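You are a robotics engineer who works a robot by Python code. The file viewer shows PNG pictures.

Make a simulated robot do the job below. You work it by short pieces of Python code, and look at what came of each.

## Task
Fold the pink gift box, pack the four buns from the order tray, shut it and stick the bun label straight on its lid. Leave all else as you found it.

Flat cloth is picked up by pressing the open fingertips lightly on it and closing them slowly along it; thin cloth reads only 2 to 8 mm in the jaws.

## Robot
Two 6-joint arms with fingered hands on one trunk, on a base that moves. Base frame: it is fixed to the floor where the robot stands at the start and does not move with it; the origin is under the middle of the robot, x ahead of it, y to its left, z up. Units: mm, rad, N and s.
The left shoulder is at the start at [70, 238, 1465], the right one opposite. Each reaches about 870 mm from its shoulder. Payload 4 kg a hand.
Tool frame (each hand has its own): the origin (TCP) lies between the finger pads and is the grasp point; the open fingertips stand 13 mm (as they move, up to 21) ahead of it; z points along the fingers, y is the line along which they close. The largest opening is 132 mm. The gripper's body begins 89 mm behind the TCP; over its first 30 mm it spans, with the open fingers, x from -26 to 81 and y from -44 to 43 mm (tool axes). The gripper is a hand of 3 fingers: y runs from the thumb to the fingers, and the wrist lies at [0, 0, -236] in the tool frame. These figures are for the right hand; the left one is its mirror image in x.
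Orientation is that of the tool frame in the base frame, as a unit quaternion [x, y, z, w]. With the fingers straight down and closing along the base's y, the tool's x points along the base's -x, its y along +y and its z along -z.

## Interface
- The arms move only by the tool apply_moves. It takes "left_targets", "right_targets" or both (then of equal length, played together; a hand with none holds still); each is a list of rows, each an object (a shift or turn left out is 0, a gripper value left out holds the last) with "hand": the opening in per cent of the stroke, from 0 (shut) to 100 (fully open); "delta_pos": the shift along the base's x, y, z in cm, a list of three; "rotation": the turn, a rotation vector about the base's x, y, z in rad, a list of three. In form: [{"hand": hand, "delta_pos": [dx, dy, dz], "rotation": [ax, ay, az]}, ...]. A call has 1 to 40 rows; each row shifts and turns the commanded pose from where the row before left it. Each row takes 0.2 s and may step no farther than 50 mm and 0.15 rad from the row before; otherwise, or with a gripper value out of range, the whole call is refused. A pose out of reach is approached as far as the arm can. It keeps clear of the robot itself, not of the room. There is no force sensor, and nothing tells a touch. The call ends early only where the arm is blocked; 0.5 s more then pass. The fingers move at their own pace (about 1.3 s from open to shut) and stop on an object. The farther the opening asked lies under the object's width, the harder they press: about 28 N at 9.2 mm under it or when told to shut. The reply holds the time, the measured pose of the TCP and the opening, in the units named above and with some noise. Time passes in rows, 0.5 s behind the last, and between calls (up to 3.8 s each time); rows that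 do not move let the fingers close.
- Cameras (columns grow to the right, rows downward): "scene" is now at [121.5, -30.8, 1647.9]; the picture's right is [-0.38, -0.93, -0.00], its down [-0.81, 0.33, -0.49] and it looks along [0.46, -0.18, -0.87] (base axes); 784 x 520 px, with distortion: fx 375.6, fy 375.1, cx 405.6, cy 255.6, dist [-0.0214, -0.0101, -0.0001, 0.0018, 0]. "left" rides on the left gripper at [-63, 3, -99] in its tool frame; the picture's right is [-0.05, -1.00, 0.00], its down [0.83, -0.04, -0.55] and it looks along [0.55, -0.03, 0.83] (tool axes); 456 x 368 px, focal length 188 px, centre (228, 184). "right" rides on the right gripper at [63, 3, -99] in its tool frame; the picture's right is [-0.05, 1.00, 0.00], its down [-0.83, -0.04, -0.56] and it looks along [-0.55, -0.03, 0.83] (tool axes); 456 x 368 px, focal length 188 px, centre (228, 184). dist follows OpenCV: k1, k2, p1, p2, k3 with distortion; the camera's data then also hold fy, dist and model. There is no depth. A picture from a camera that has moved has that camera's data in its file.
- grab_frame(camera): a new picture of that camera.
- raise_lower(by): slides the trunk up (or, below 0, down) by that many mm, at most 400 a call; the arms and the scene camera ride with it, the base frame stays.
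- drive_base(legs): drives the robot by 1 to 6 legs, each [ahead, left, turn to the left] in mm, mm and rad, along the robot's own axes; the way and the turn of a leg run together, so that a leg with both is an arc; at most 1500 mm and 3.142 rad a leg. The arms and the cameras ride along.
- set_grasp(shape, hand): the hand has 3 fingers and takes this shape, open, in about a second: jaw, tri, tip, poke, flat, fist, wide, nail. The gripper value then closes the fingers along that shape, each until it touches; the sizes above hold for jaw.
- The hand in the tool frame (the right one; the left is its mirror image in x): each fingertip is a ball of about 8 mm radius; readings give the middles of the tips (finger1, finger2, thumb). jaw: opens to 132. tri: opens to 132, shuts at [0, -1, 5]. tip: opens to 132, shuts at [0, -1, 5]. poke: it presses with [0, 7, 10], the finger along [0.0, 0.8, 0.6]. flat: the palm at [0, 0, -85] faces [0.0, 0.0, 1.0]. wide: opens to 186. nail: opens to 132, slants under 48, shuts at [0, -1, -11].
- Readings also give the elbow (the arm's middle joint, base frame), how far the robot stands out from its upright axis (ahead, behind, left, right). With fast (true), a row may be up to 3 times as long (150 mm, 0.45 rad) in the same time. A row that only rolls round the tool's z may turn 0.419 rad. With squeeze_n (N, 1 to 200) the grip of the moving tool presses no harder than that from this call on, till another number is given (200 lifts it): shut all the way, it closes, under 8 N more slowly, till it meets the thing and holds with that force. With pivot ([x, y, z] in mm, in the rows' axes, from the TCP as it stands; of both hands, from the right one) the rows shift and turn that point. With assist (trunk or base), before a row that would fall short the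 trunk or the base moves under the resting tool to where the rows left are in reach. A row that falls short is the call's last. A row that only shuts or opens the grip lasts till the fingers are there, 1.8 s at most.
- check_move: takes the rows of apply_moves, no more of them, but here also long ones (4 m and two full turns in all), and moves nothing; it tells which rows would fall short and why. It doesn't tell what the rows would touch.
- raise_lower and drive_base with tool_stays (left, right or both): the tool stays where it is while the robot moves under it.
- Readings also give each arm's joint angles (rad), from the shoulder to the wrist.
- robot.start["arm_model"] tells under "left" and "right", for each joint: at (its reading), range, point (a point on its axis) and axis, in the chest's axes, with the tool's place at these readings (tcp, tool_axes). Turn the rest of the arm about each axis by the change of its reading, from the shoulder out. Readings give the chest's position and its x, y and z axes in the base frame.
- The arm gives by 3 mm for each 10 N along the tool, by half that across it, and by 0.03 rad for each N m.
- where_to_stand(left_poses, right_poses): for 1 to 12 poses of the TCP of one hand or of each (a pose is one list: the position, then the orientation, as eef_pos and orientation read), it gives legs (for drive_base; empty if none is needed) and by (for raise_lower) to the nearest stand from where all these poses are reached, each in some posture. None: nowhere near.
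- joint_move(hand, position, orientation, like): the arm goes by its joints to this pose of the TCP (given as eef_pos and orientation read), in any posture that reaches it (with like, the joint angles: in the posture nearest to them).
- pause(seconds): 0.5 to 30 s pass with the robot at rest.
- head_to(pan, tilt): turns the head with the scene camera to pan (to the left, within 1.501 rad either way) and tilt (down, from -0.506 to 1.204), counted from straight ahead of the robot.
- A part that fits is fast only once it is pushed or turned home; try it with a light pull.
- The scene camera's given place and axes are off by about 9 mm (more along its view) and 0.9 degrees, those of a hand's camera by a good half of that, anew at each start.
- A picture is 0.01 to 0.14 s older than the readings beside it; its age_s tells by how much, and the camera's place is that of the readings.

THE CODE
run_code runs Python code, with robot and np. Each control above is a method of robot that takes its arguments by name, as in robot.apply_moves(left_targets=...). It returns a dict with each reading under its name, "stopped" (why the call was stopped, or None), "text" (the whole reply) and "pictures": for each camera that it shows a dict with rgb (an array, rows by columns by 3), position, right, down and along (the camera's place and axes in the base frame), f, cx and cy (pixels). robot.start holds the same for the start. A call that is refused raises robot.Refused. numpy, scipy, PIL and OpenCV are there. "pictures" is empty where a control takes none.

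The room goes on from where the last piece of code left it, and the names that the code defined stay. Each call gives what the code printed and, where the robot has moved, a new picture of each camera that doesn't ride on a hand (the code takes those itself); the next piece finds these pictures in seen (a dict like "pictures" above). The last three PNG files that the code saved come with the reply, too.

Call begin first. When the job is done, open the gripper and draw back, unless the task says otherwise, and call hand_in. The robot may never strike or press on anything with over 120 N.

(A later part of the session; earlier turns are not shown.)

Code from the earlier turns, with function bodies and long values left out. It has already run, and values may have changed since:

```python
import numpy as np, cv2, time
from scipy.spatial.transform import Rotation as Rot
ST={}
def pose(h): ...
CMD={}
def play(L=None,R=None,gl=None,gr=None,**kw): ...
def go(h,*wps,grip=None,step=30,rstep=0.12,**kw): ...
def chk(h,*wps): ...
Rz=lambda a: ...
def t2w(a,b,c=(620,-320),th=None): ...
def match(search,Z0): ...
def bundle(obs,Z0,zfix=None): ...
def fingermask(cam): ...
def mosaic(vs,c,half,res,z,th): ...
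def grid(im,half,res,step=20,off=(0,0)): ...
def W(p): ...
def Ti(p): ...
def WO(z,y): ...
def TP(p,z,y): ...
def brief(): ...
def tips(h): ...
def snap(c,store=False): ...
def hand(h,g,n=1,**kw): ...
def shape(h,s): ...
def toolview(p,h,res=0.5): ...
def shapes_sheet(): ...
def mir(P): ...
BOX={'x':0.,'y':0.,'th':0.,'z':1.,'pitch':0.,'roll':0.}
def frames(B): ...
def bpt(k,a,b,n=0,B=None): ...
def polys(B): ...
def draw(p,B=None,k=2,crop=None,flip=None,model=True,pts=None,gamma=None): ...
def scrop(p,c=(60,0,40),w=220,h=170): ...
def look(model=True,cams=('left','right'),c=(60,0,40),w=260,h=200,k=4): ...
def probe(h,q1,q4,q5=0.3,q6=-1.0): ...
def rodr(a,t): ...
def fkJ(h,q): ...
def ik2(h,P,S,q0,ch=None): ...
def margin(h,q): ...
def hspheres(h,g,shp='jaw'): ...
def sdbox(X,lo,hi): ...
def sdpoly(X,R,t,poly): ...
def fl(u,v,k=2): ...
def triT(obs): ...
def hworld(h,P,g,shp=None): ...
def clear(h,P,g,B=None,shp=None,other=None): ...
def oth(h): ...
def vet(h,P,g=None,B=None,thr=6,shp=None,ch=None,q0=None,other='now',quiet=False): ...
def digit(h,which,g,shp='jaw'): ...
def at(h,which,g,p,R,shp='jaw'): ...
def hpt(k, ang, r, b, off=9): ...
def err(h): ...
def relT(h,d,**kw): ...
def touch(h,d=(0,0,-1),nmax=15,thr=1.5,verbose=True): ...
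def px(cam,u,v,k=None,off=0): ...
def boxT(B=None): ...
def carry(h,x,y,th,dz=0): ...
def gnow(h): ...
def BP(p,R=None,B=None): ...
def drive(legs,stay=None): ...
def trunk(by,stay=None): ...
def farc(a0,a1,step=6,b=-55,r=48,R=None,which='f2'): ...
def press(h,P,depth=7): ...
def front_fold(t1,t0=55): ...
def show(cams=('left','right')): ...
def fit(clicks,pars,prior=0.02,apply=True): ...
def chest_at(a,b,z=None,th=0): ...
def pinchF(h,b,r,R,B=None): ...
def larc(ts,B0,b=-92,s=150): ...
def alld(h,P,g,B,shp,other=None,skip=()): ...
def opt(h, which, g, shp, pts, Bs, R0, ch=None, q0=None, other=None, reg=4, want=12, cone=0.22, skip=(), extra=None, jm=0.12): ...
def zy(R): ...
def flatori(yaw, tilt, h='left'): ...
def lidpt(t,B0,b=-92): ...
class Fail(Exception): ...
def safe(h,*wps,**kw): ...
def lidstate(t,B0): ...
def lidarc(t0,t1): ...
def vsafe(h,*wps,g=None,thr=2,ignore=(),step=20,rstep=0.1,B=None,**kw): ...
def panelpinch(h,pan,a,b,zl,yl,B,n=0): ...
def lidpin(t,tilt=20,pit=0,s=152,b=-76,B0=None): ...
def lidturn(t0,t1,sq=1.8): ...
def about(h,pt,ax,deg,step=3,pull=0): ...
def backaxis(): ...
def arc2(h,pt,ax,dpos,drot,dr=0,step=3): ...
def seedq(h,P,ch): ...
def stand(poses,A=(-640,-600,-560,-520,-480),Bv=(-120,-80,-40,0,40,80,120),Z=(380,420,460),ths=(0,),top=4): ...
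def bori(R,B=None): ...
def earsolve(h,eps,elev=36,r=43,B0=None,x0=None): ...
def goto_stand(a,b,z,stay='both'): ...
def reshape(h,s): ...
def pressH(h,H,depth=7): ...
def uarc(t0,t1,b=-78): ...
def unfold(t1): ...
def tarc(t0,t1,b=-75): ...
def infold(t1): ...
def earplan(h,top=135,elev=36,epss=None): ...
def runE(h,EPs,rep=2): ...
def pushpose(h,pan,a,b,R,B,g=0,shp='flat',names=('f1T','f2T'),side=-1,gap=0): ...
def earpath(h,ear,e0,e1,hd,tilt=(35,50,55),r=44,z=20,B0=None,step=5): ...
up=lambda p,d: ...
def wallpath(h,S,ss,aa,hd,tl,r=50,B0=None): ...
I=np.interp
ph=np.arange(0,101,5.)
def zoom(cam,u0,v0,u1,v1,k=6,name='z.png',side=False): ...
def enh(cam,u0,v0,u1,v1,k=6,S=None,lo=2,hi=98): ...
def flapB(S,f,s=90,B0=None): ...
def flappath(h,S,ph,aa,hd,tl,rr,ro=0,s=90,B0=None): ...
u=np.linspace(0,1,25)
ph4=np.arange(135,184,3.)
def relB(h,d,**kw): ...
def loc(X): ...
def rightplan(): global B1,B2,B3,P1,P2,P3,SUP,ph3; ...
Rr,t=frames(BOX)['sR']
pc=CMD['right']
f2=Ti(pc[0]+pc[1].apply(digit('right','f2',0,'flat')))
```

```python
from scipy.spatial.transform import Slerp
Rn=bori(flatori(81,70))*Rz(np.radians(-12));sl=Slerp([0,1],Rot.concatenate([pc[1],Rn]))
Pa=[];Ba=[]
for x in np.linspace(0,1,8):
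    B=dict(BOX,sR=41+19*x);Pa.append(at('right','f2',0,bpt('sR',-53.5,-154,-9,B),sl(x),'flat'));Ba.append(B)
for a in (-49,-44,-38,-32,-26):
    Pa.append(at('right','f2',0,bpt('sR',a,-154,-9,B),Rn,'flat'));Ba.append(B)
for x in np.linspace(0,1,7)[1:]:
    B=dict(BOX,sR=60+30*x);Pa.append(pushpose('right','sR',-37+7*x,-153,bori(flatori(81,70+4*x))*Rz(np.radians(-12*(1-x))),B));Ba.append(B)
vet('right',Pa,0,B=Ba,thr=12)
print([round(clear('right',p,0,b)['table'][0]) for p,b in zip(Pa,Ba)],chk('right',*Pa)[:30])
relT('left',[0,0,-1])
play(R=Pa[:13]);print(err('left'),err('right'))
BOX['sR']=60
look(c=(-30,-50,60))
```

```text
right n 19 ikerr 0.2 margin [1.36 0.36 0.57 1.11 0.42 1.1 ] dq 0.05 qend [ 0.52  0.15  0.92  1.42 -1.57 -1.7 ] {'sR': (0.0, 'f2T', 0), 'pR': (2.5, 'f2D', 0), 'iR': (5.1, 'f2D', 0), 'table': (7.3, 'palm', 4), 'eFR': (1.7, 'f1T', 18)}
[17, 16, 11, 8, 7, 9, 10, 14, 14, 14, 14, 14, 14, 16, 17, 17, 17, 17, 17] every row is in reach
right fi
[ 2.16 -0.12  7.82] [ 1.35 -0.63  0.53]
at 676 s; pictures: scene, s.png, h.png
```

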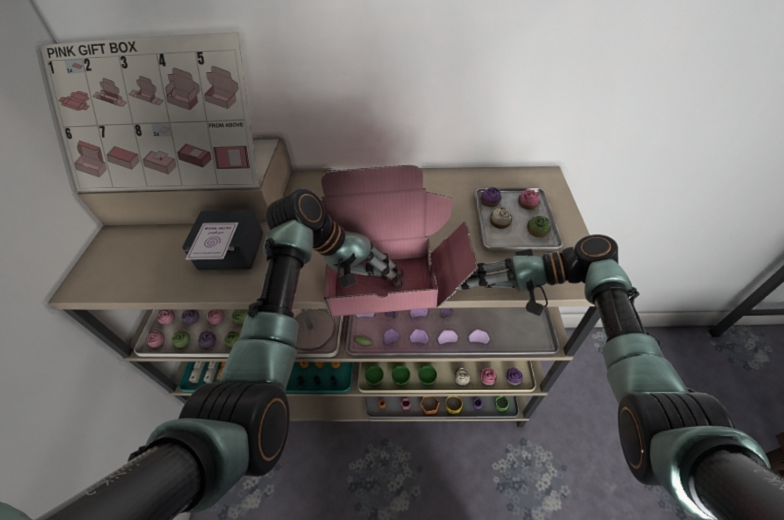

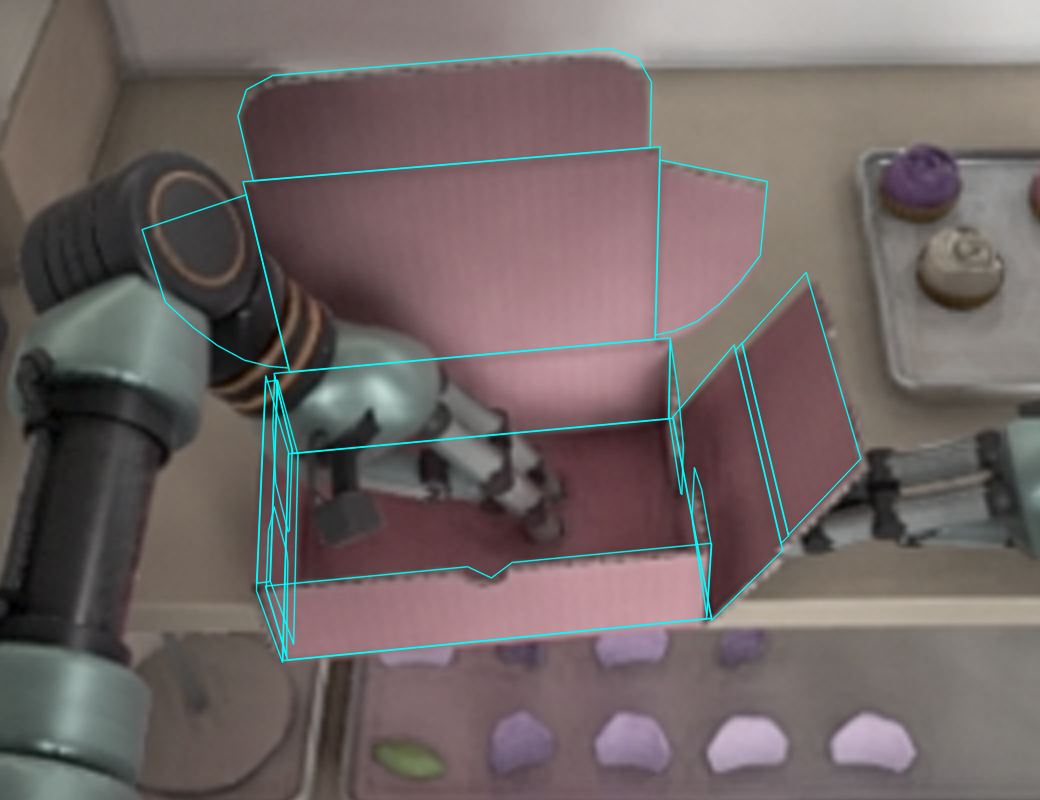

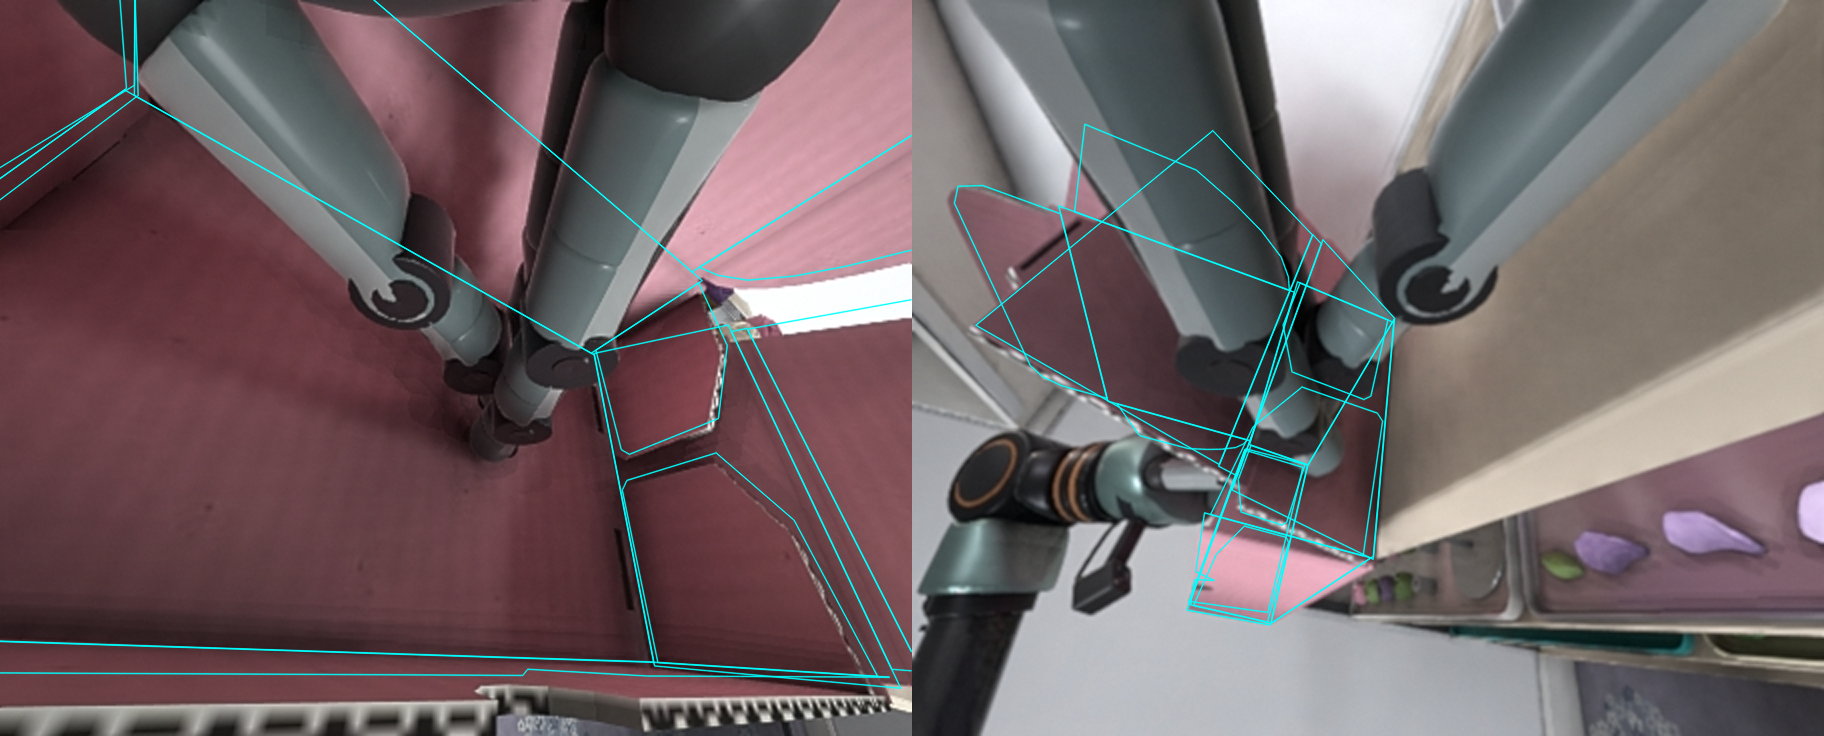

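```python
relT('left',[0,0,1.5])
fit([('scene','F',-113,0,491,583),('scene','F',-123,-100.3,708,551),('scene','wR',224,-142,767,187),('scene','lid',246.5,-92.5,661,151),('scene','base',-64,102.7,281,662),('scene','iR',58.5,-224.8,811,281),('scene','iR',-58.5,-224.8,862,466),('right','F',-123,-100.3,1205,521),('right','base',-64,-102.7,1372,562),('right','iR',-58.5,-224.8,971,328)],['x','y','th','B','F','sR'])
Pa=[];Ba=[]
for x in np.linspace(0,1,7)[1:]:
    B=dict(BOX,sR=60+30*x);Pa.append(pushpose('right','sR',-37+7*x,-153,bori(flatori(81,70+4*x))*Rz(np.radians(-12*(1-x))),B));Ba.append(B)
play(R=Pa);print(err('left'),err('right'))
BOX['sR']=90
P2,B2=flappath('right','R',ph,-30,82,I(ph,[0,45,100],[75,62,46]),36)
vet('right',P2,0,B=B2,thr=10);print(chk('right',*P2)[:30])
go('right',up(P2[0],[0,-1,0]),step=8)
play(R=P2[1:12]);print(err('left'),err('right'))
BOX.update(flapB('R',55))
look(c=(-30,-70,60),w=180,h=140,k=6)
```

```text
{'x': -65.5, 'y': -31.2, 'th': 5.9, 'B': 86.6, 'F': 91.3, 'sR': 58.6} res [0.5 1.1 0.3 0.2 0.2 1.  1.  2.2 0.2 0.2]
[ 0.57 -1.47  7.42] [-0.32 -1.65  0.05]
right n 21 ikerr 0.2 margin [1.64 0.15 0.76 1.41 0.27 1.46] dq 0.04 qend [ 0.5  -0.07  1.37  0.76 -1.74 -1.31] {'iR': (-0.0, 'f1T', 18), 'pR': (7.6, 'thM', 20)}
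every row is in reach
right fi
[ 2.05 -1.14  9.82] [-0.27 -1.01  2.25]
at 683 s; pictures: scene, s.png, h.png
```

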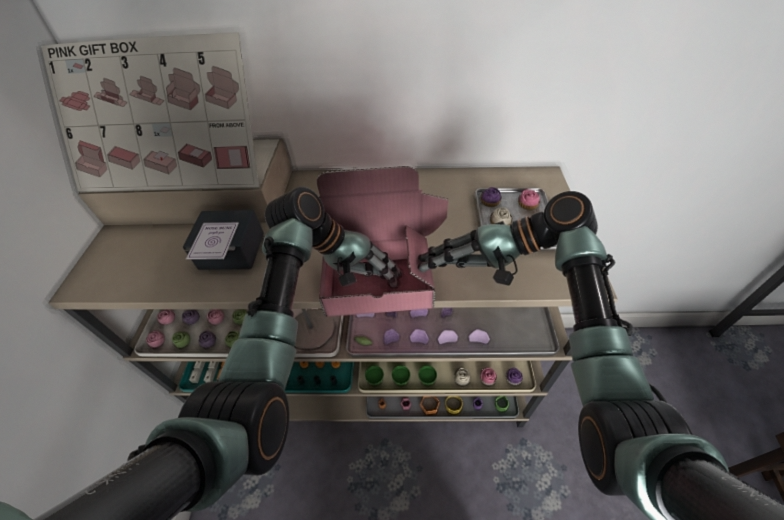

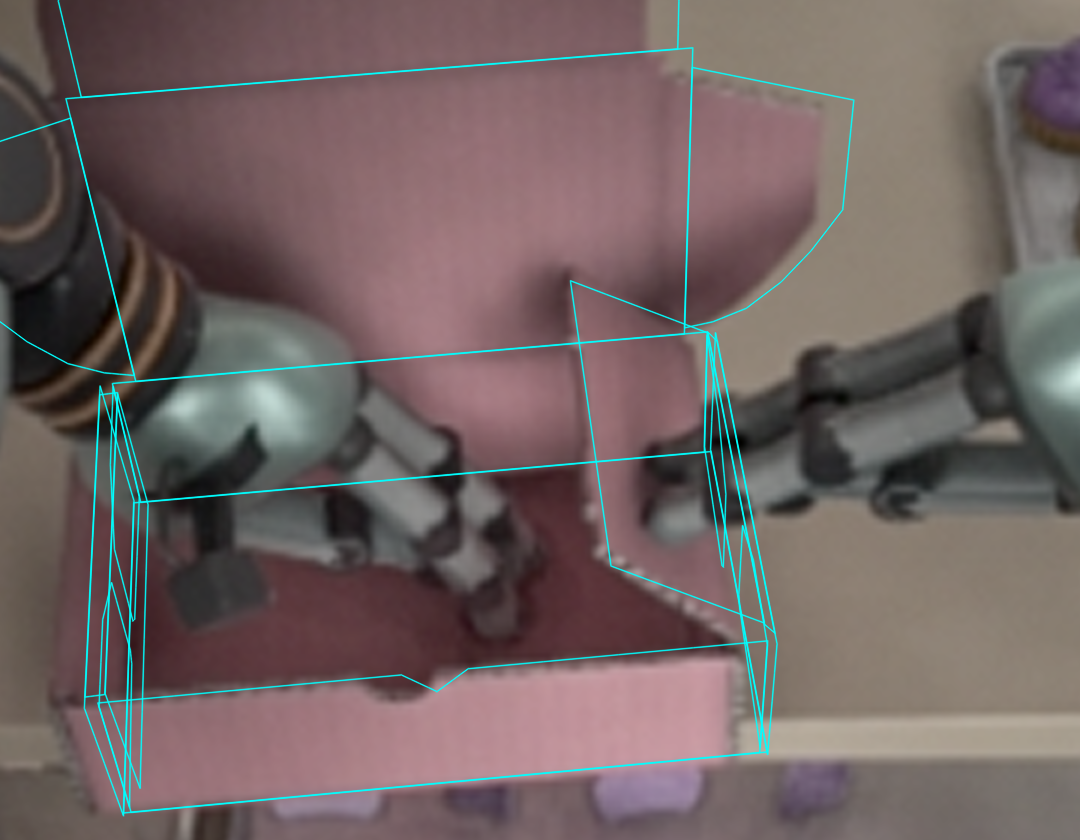

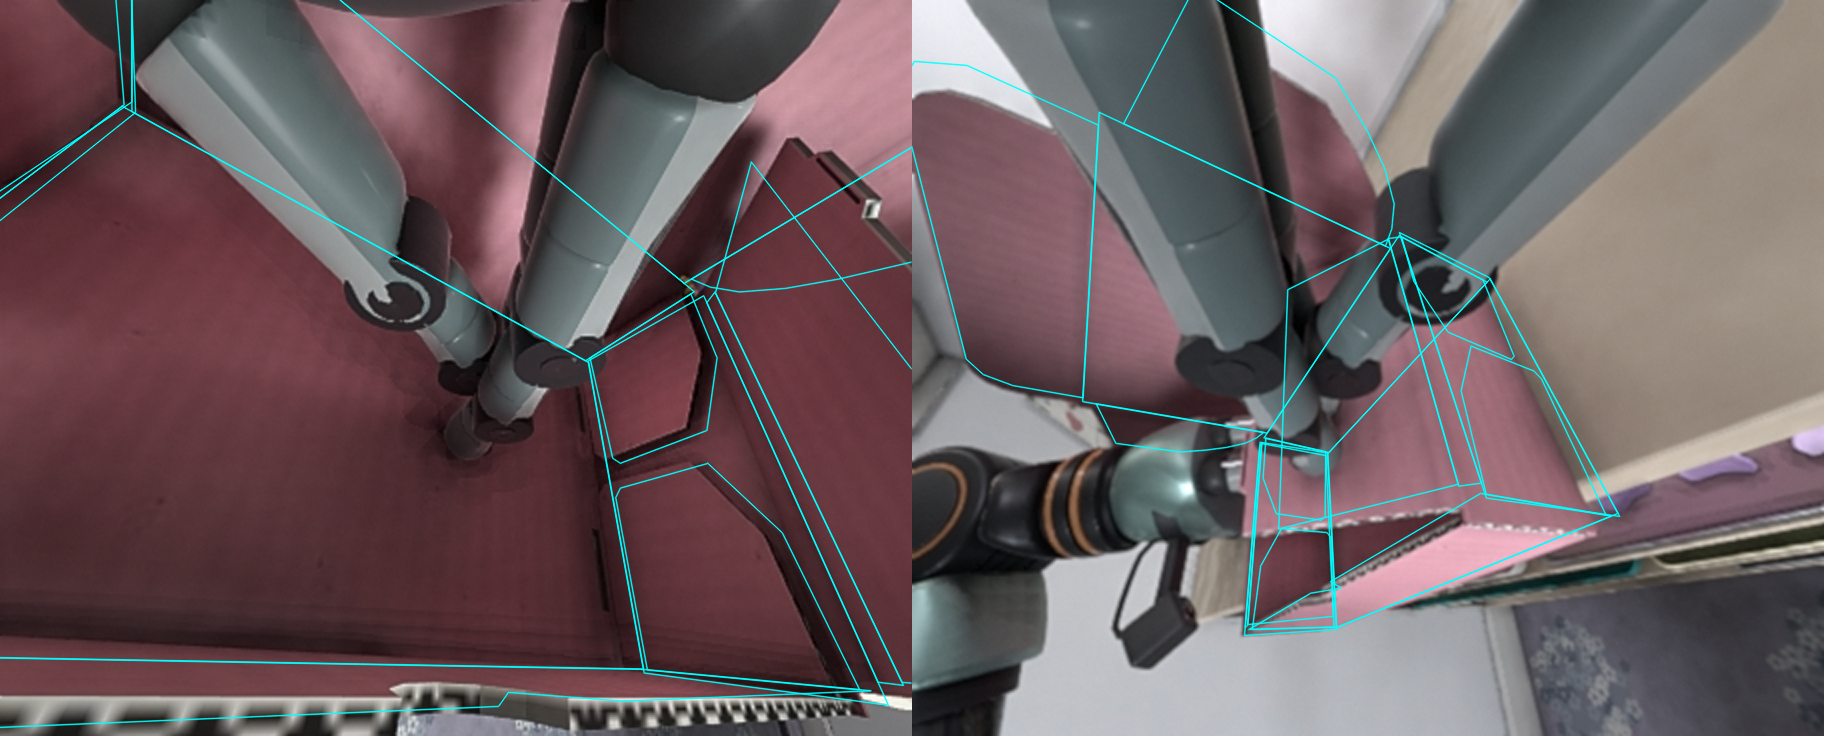

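```python
fit([('scene','F',-113,0,400,695),('scene','F',-123,-100.3,727,655),('scene','wR',224,-142,823,110),('scene','lid',246.5,-92.5,662,60),('scene','base',-64,102.7,95,817),('scene','iR',58.5,-224.8,568,268),('scene','iR',-58.5,-224.8,603,552),('right','F',-123,-100.3,1462,527),('right','base',-64,-102.7,1595,535),('right','iR',-58.5,-224.8,1242,535),('left','iR',58.5,-224.8,793,140)],['x','y','th','B','iR'])
print(loc(tips('left')),ST['left_fingertips'])
relT('left',[0,0,2.5],step=1.5)
P2,B2=flappath('right','R',ph,-30,82,I(ph,[0,45,100],[75,62,46]),36)
vet('right',P2[9:],0,B=B2[9:],thr=10);print(chk('right',*P2[9:])[:30])
go('right',P2[10],step=4)
play(R=P2[11:]);print(err('left'),err('right'))
BOX.update(flapB('R',98))
look(c=(-30,-70,60),w=180,h=140,k=6)
```

```text
{'x': -68.4, 'y': -22.0, 'th': 4.9, 'B': 86.6, 'iR': 8.3} res [0.8 1.2 1.  0.9 0.9 0.4 0.4 3.4 0.3 2.7 1. ]
[[ -2.43 -32.82   9.64]
 [ 21.65 -41.47  13.82]
 [  9.26 -33.42  23.44]] [[-11.4, 11.1, 13.9], [12.3, 21.4, 15.9], [0.3, 19.7, 3.1]]
right n 12 ikerr 0.2 margin [1.61 0.12 1.   1.73 0.27 1.66] dq 0.04 qend [ 0.48 -0.09  1.41  0.73 -1.73 -1.29] {'iR': (-0.0, 'f1T', 3), 'pR': (7.6, 'thM', 11)}
every row is in reach
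right fi
[0.43 0.12 7.72] [0.82 1.13 2.33]
at 688 s; pictures: scene, s.png, h.png
```

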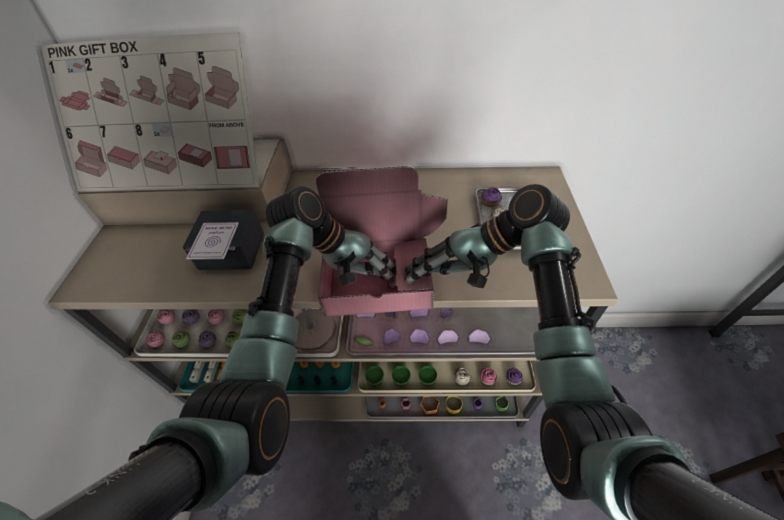

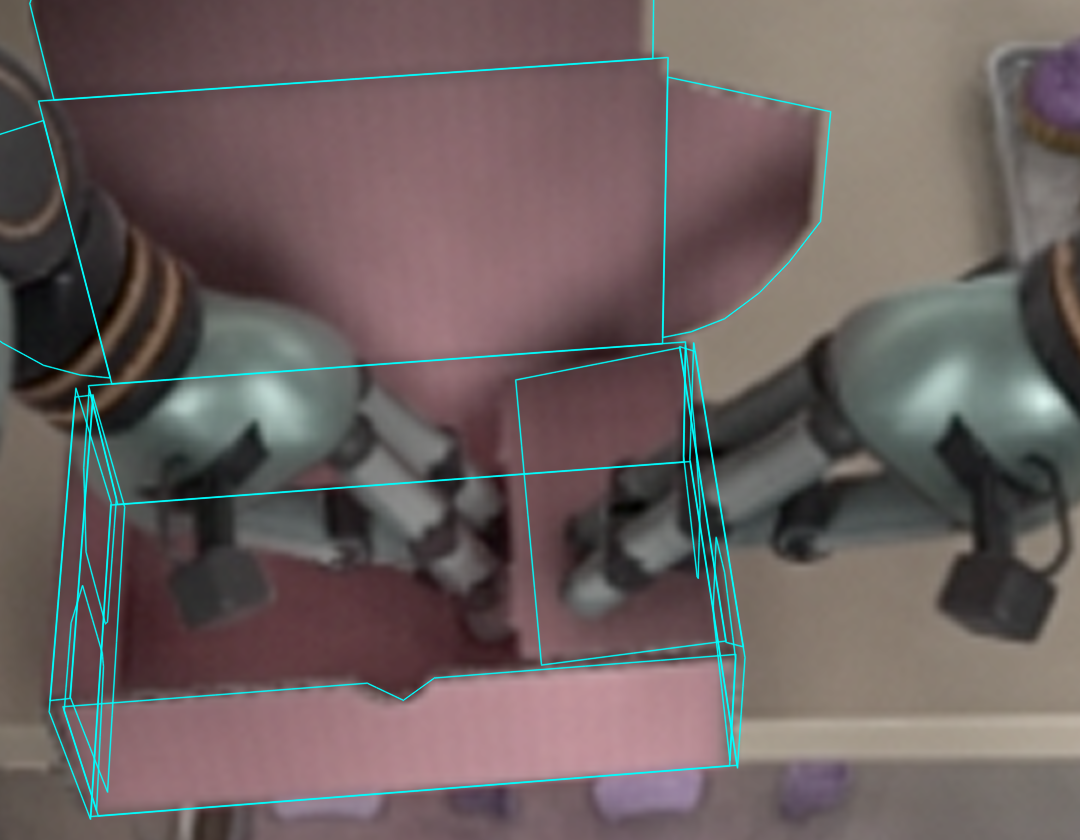

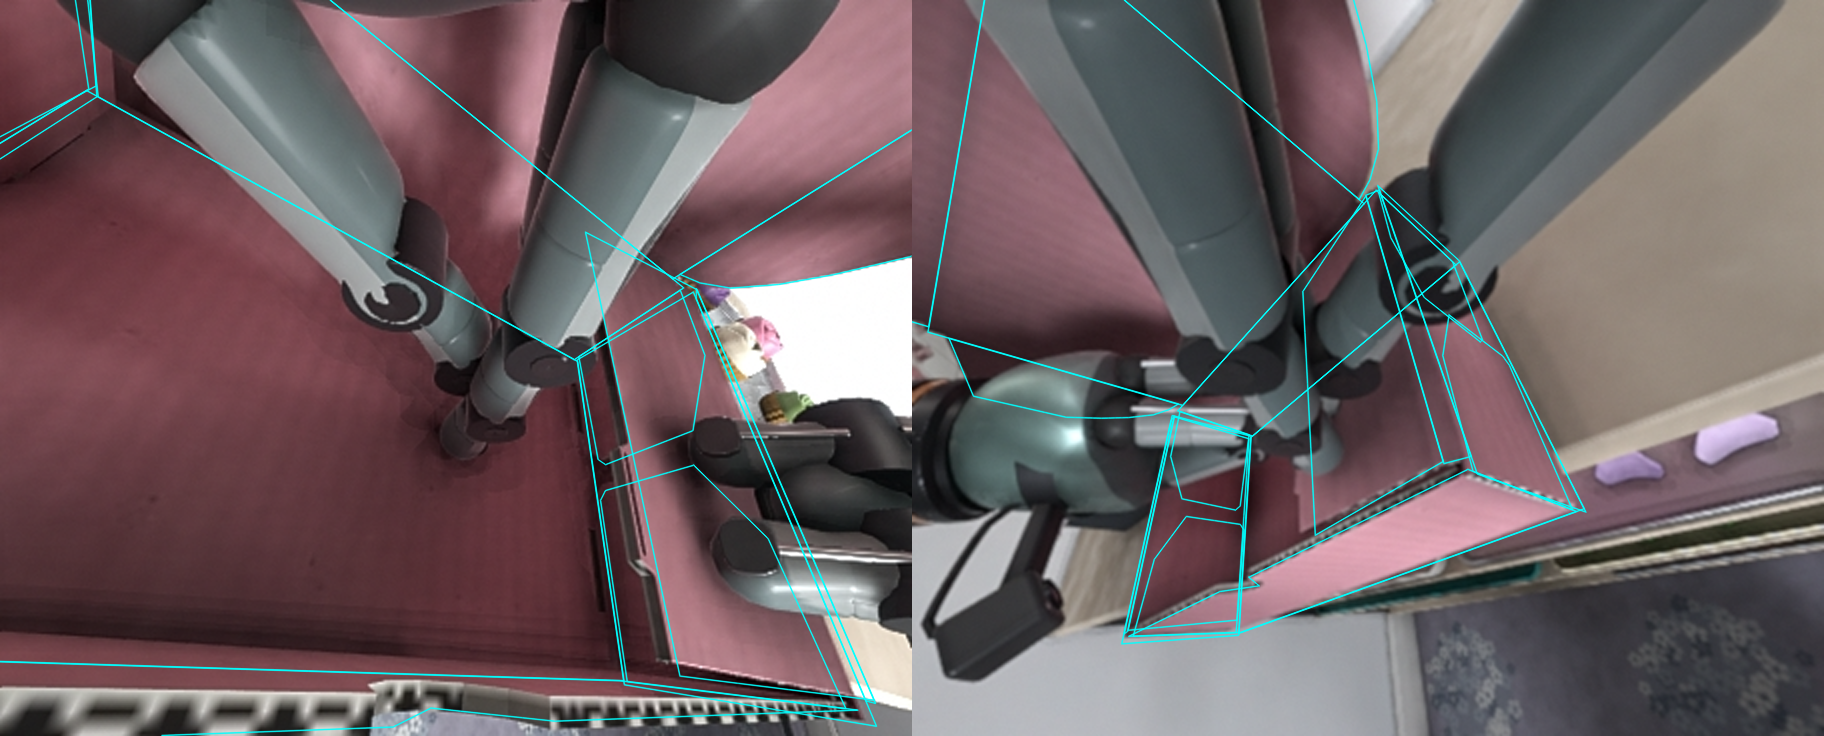

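```python
BOX['y']+=1.5
relT('left',[0,0,9],step=2)
relB('left',[0,20,8],step=6)
ph3=np.arange(94,136,4.1)
P3,B3=flappath('left','R',ph3,I(ph3,[94,112,135],[20,20,14]),-80,I(ph3,[94,135],[43,46]),38)
vsafe('left',up(CMD['left'],[8,5,65]),up(P3[0],[0,15,22]),up(P3[0],[0,0,10]),step=15)
print(chk('left',*P3)[:30],ST['left_fingertips'])
look(c=(-30,-70,60),w=180,h=140,k=6)
```

```text
left n 10 ikerr 0.2 margin [1.69 0.13 0.92 2.22 0.17 1.71] dq 0.06 qend [ 0.54 -0.12  1.38  0.6  -1.65 -1.14] {}
every row is in reach
left fin [[-12.1, 15.4, 14.9], [11.8, 22.5, 16.0], [-0.7, 22.9, 1.6]]
at 694 s; pictures: scene, s.png, h.png
```

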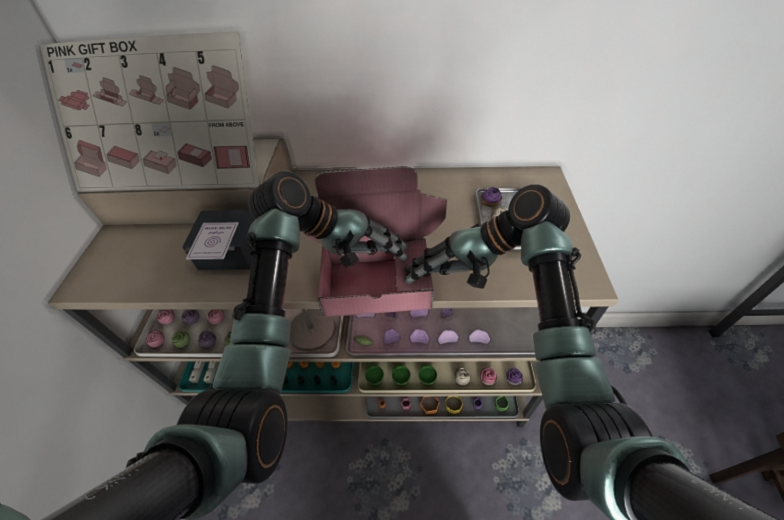

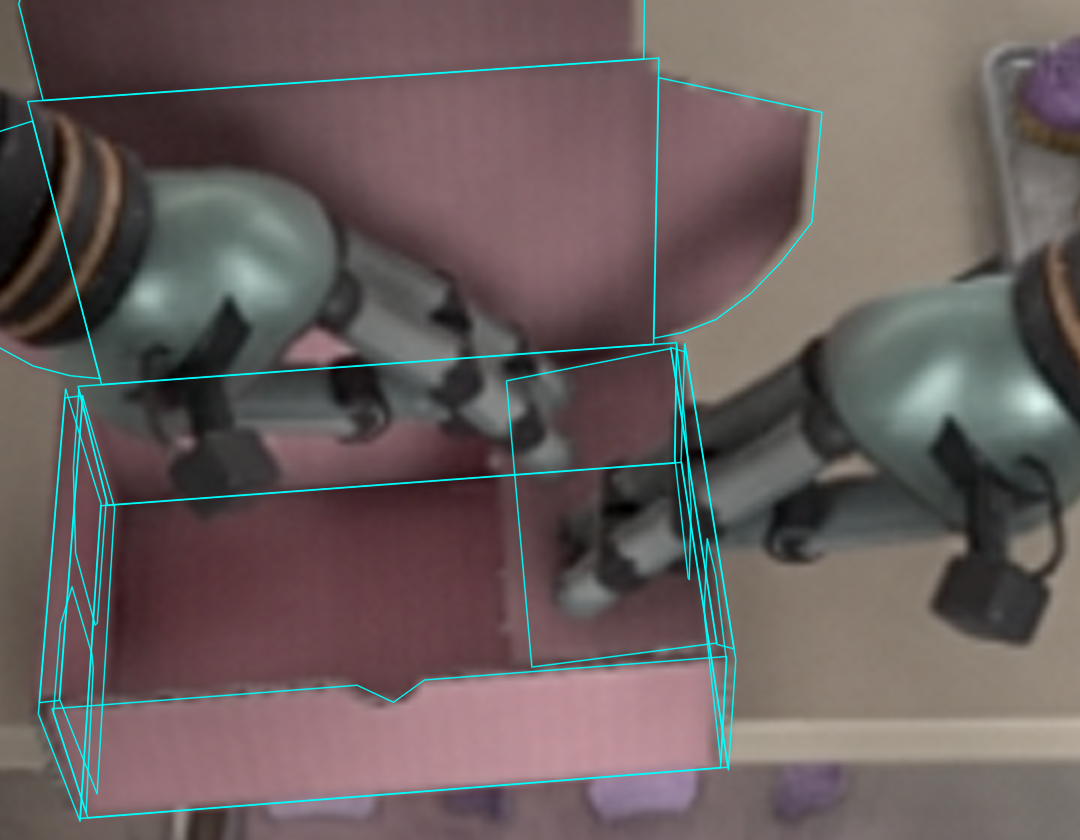

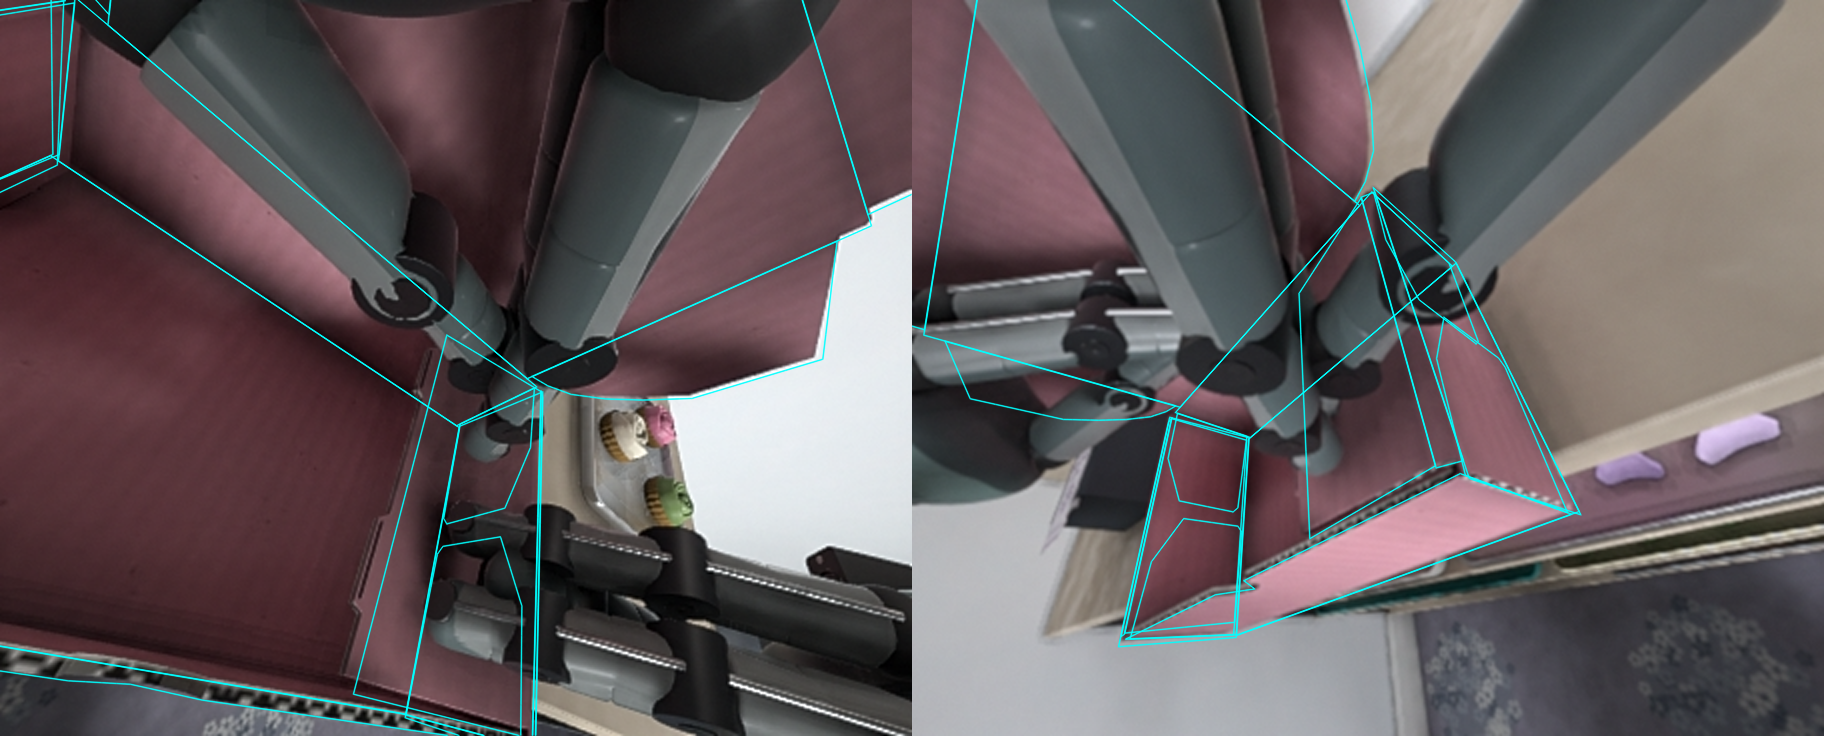

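```python
BOX['y']+=1.2
P3,B3=flappath('left','R',ph3,I(ph3,[94,112,135],[20,20,14]),-80,I(ph3,[94,135],[43,46]),38)
go('left',P3[0],step=3);play(L=P3[1:4]);print(err('right'),err('left'))
BOX.update(flapB('R',106))
SUP=wallpath('right','R',[90],[-2],[90],[69],r=43)[0][0]
vet('right',[SUP],0,thr=15)
wps=[up(CMD['right'],[0,-6,12]),up(SUP,[-10,-22,38]),up(SUP,[0,-14,0]),up(SUP,[0,-5,0])]
vsafe('right',*wps,step=12,thr=-3)
go('right',up(SUP,[0,-0.3,0]),step=2)
play(L=P3[4:]);print(err('right'),err('left'),loc(tips('right')))
BOX.update(flapB('R',135))
PR_,BR_=flappath('left','R',u*0+135,I(u,[0,.4,1],[14,6,-1]),I(u,[0,.5,1],[-78,-78,-76]),I(u,[0,.3,.7,1],[46,48,60,65]),36,-180*u)
vet('left',PR_,0,B=BR_,thr=14);print(chk('left',*PR_)[:30])
look(c=(-30,-70,60),w=180,h=140,k=6)
```

```text
[2.03 1.04 1.13] [0.06 0.08 1.09]
right n 1 ikerr 0.0 margin [1.95 0.39 0.15 1.62 0.39 1.12] dq 0 qend [ 0.8   0.09  0.5   1.24 -1.62 -1.88] {'eFR': (0.7, 'f1T', 0), 'eBR': (4.4, 'f2T', 0), 'sR': (0.0, 'f1T', 0), 'pR': (10.5, 'f2T', 0)}
right n 13 ikerr 0.1 margin [1.63 0.12 0.12 1.56 0.25 1.1 ] dq 0.15 qend [ 0.8   0.1   0.49  1.25 -1.62 -1.89] {'eFR': (5.7, 'f1T', 12), 'sR': (5.0, 'f1T', 12)}
[ 3.06  1.28 -0.46] [ 0.57  0.46 -0.08] [[ -11.32 -111.87   42.43]
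 [  12.88 -111.73   41.73]
 [   0.87 -124.74   47.44]]
left n 25 ikerr 0.2 margin [1.48 0.05 1.01 1.88 0.46 1.09] dq 0.13 qend [ 0.35 -0.08  1.43  0.99 -1.37  1.91] {'iR': (-0.0, 'f2T', 22), 'lid': (7.1, 'cam', 24)}
every row is in reach
left fin
at 702 s; pictures: scene, s.png, h.png
```

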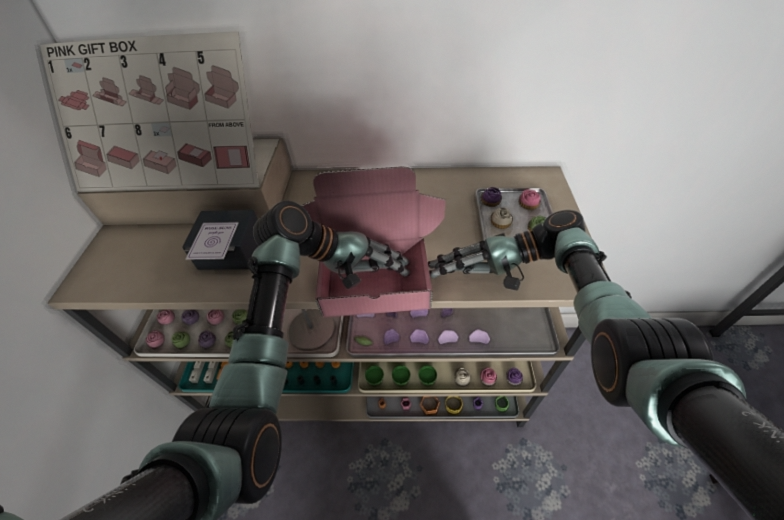

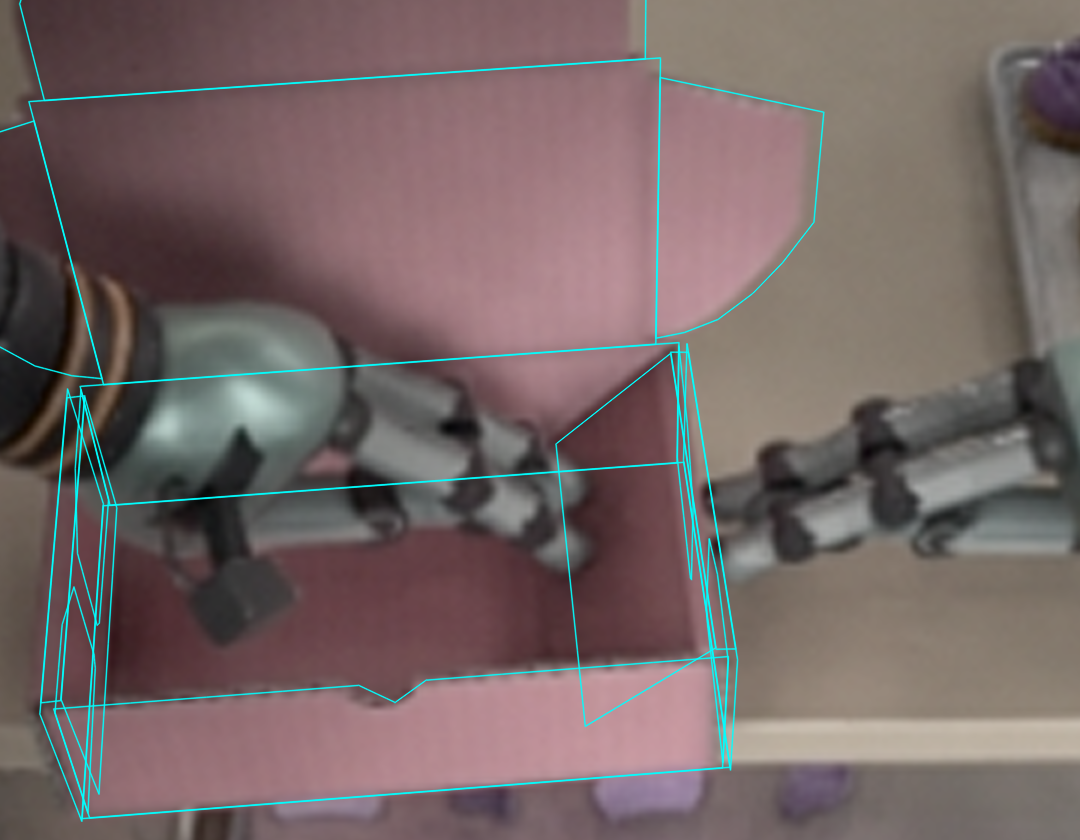

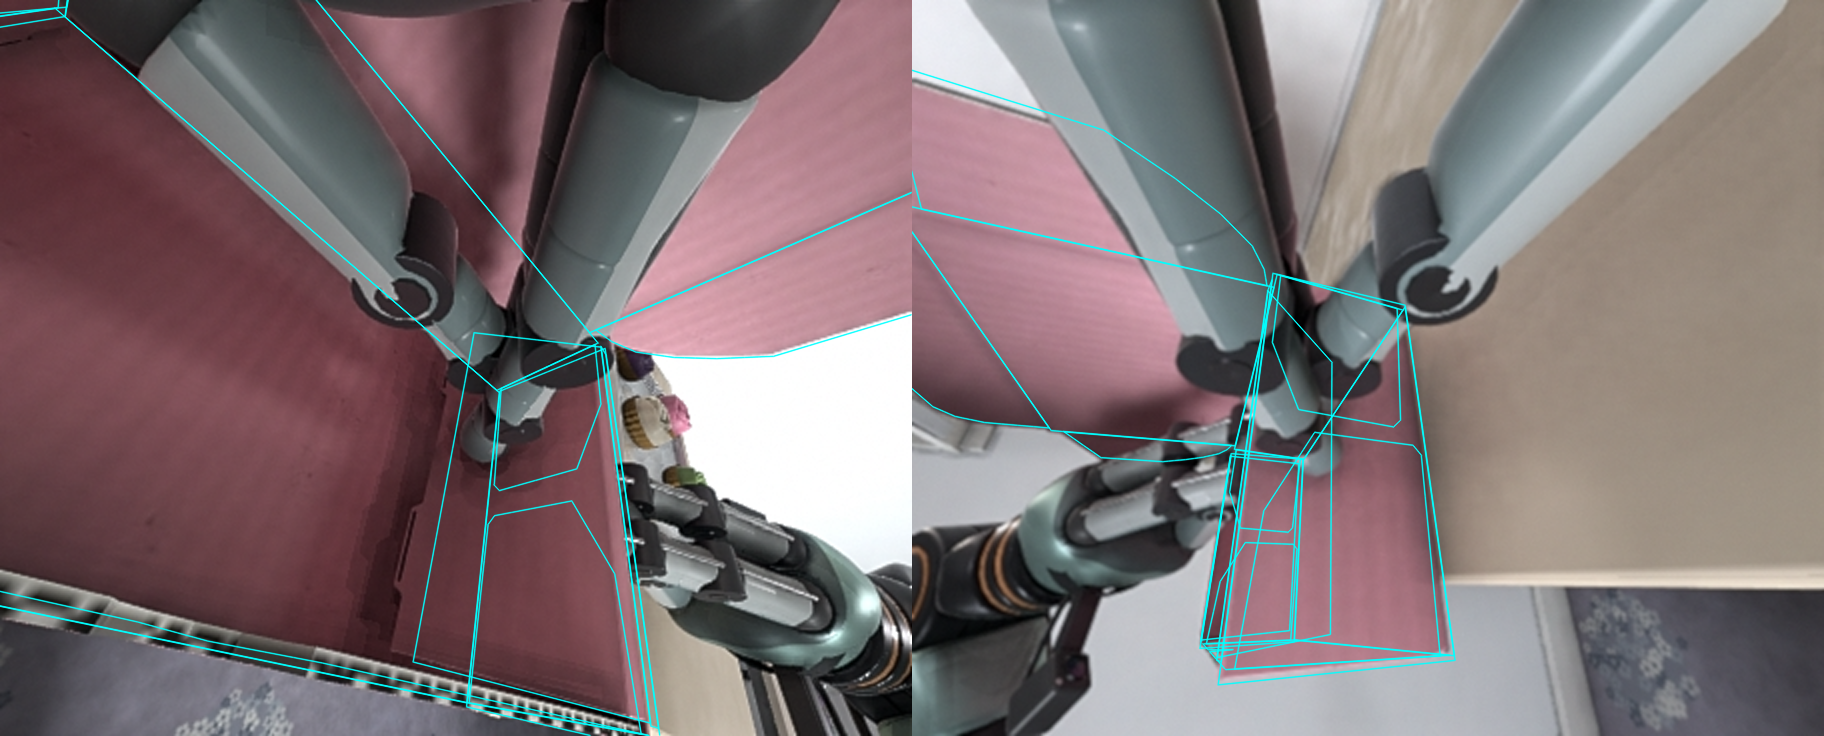

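```python
BOX['y']+=1.0
PR_,BR_=flappath('left','R',u*0+135,I(u,[0,.4,1],[14,6,0]),I(u,[0,.5,1],[-78,-78,-76]),I(u,[0,.3,.7,1],[46,48,60,65]),36,-180*u)
go('left',PR_[0],step=3);play(L=PR_[1:]);print(err('right'),err('left'))
P4,B4=flappath('left','R',ph4,0,-76,65,I(ph4,[135,153,183],[36,48,45]),-180)
vet('left',P4,0,B=B4,thr=12)
play(L=P4[:7]);relB('left',[0,3.5,-7],step=2)
print(err('right'),err('left'),loc(tips('right')),loc(tips('left')))
BOX.update(flapB('R',153))
look(c=(-30,-70,60),w=180,h=140,k=6)
```

```text
[ 3.1   0.88 -0.36] [ 0.17 -0.19  0.2 ]
left n 17 ikerr 0.0 margin [1.5  0.07 0.97 1.86 0.64 1.1 ] dq 0.01 qend [ 0.36 -0.13  1.32  0.96 -1.3   1.83] {'lid': (6.1, 'cam', 1), 'iR': (-0.0, 'f2T', 16), 'base': (5.9, 'f2T', 16), 'F': (10.0, 'palm', 16), 'table': (8.4, 'f1T', 16), 'eFR': (3.0, 'f2T', 16), 'sR': (3.6, 'f2T', 16), 'eBR': (5.2, 'f1T', 16)}
[ 3.    0.87 -0.36] [-1.3  -0.12  1.44] [[ -11.51 -113.29   42.57]
 [  12.69 -113.1    41.79]
 [   0.63 -127.84   47.56]] [[ 11.35 -61.01  24.38]
 [-12.34 -65.19  20.61]
 [ -4.57 -50.21  26.47]]
at 711 s; pictures: scene, s.png, h.png
```

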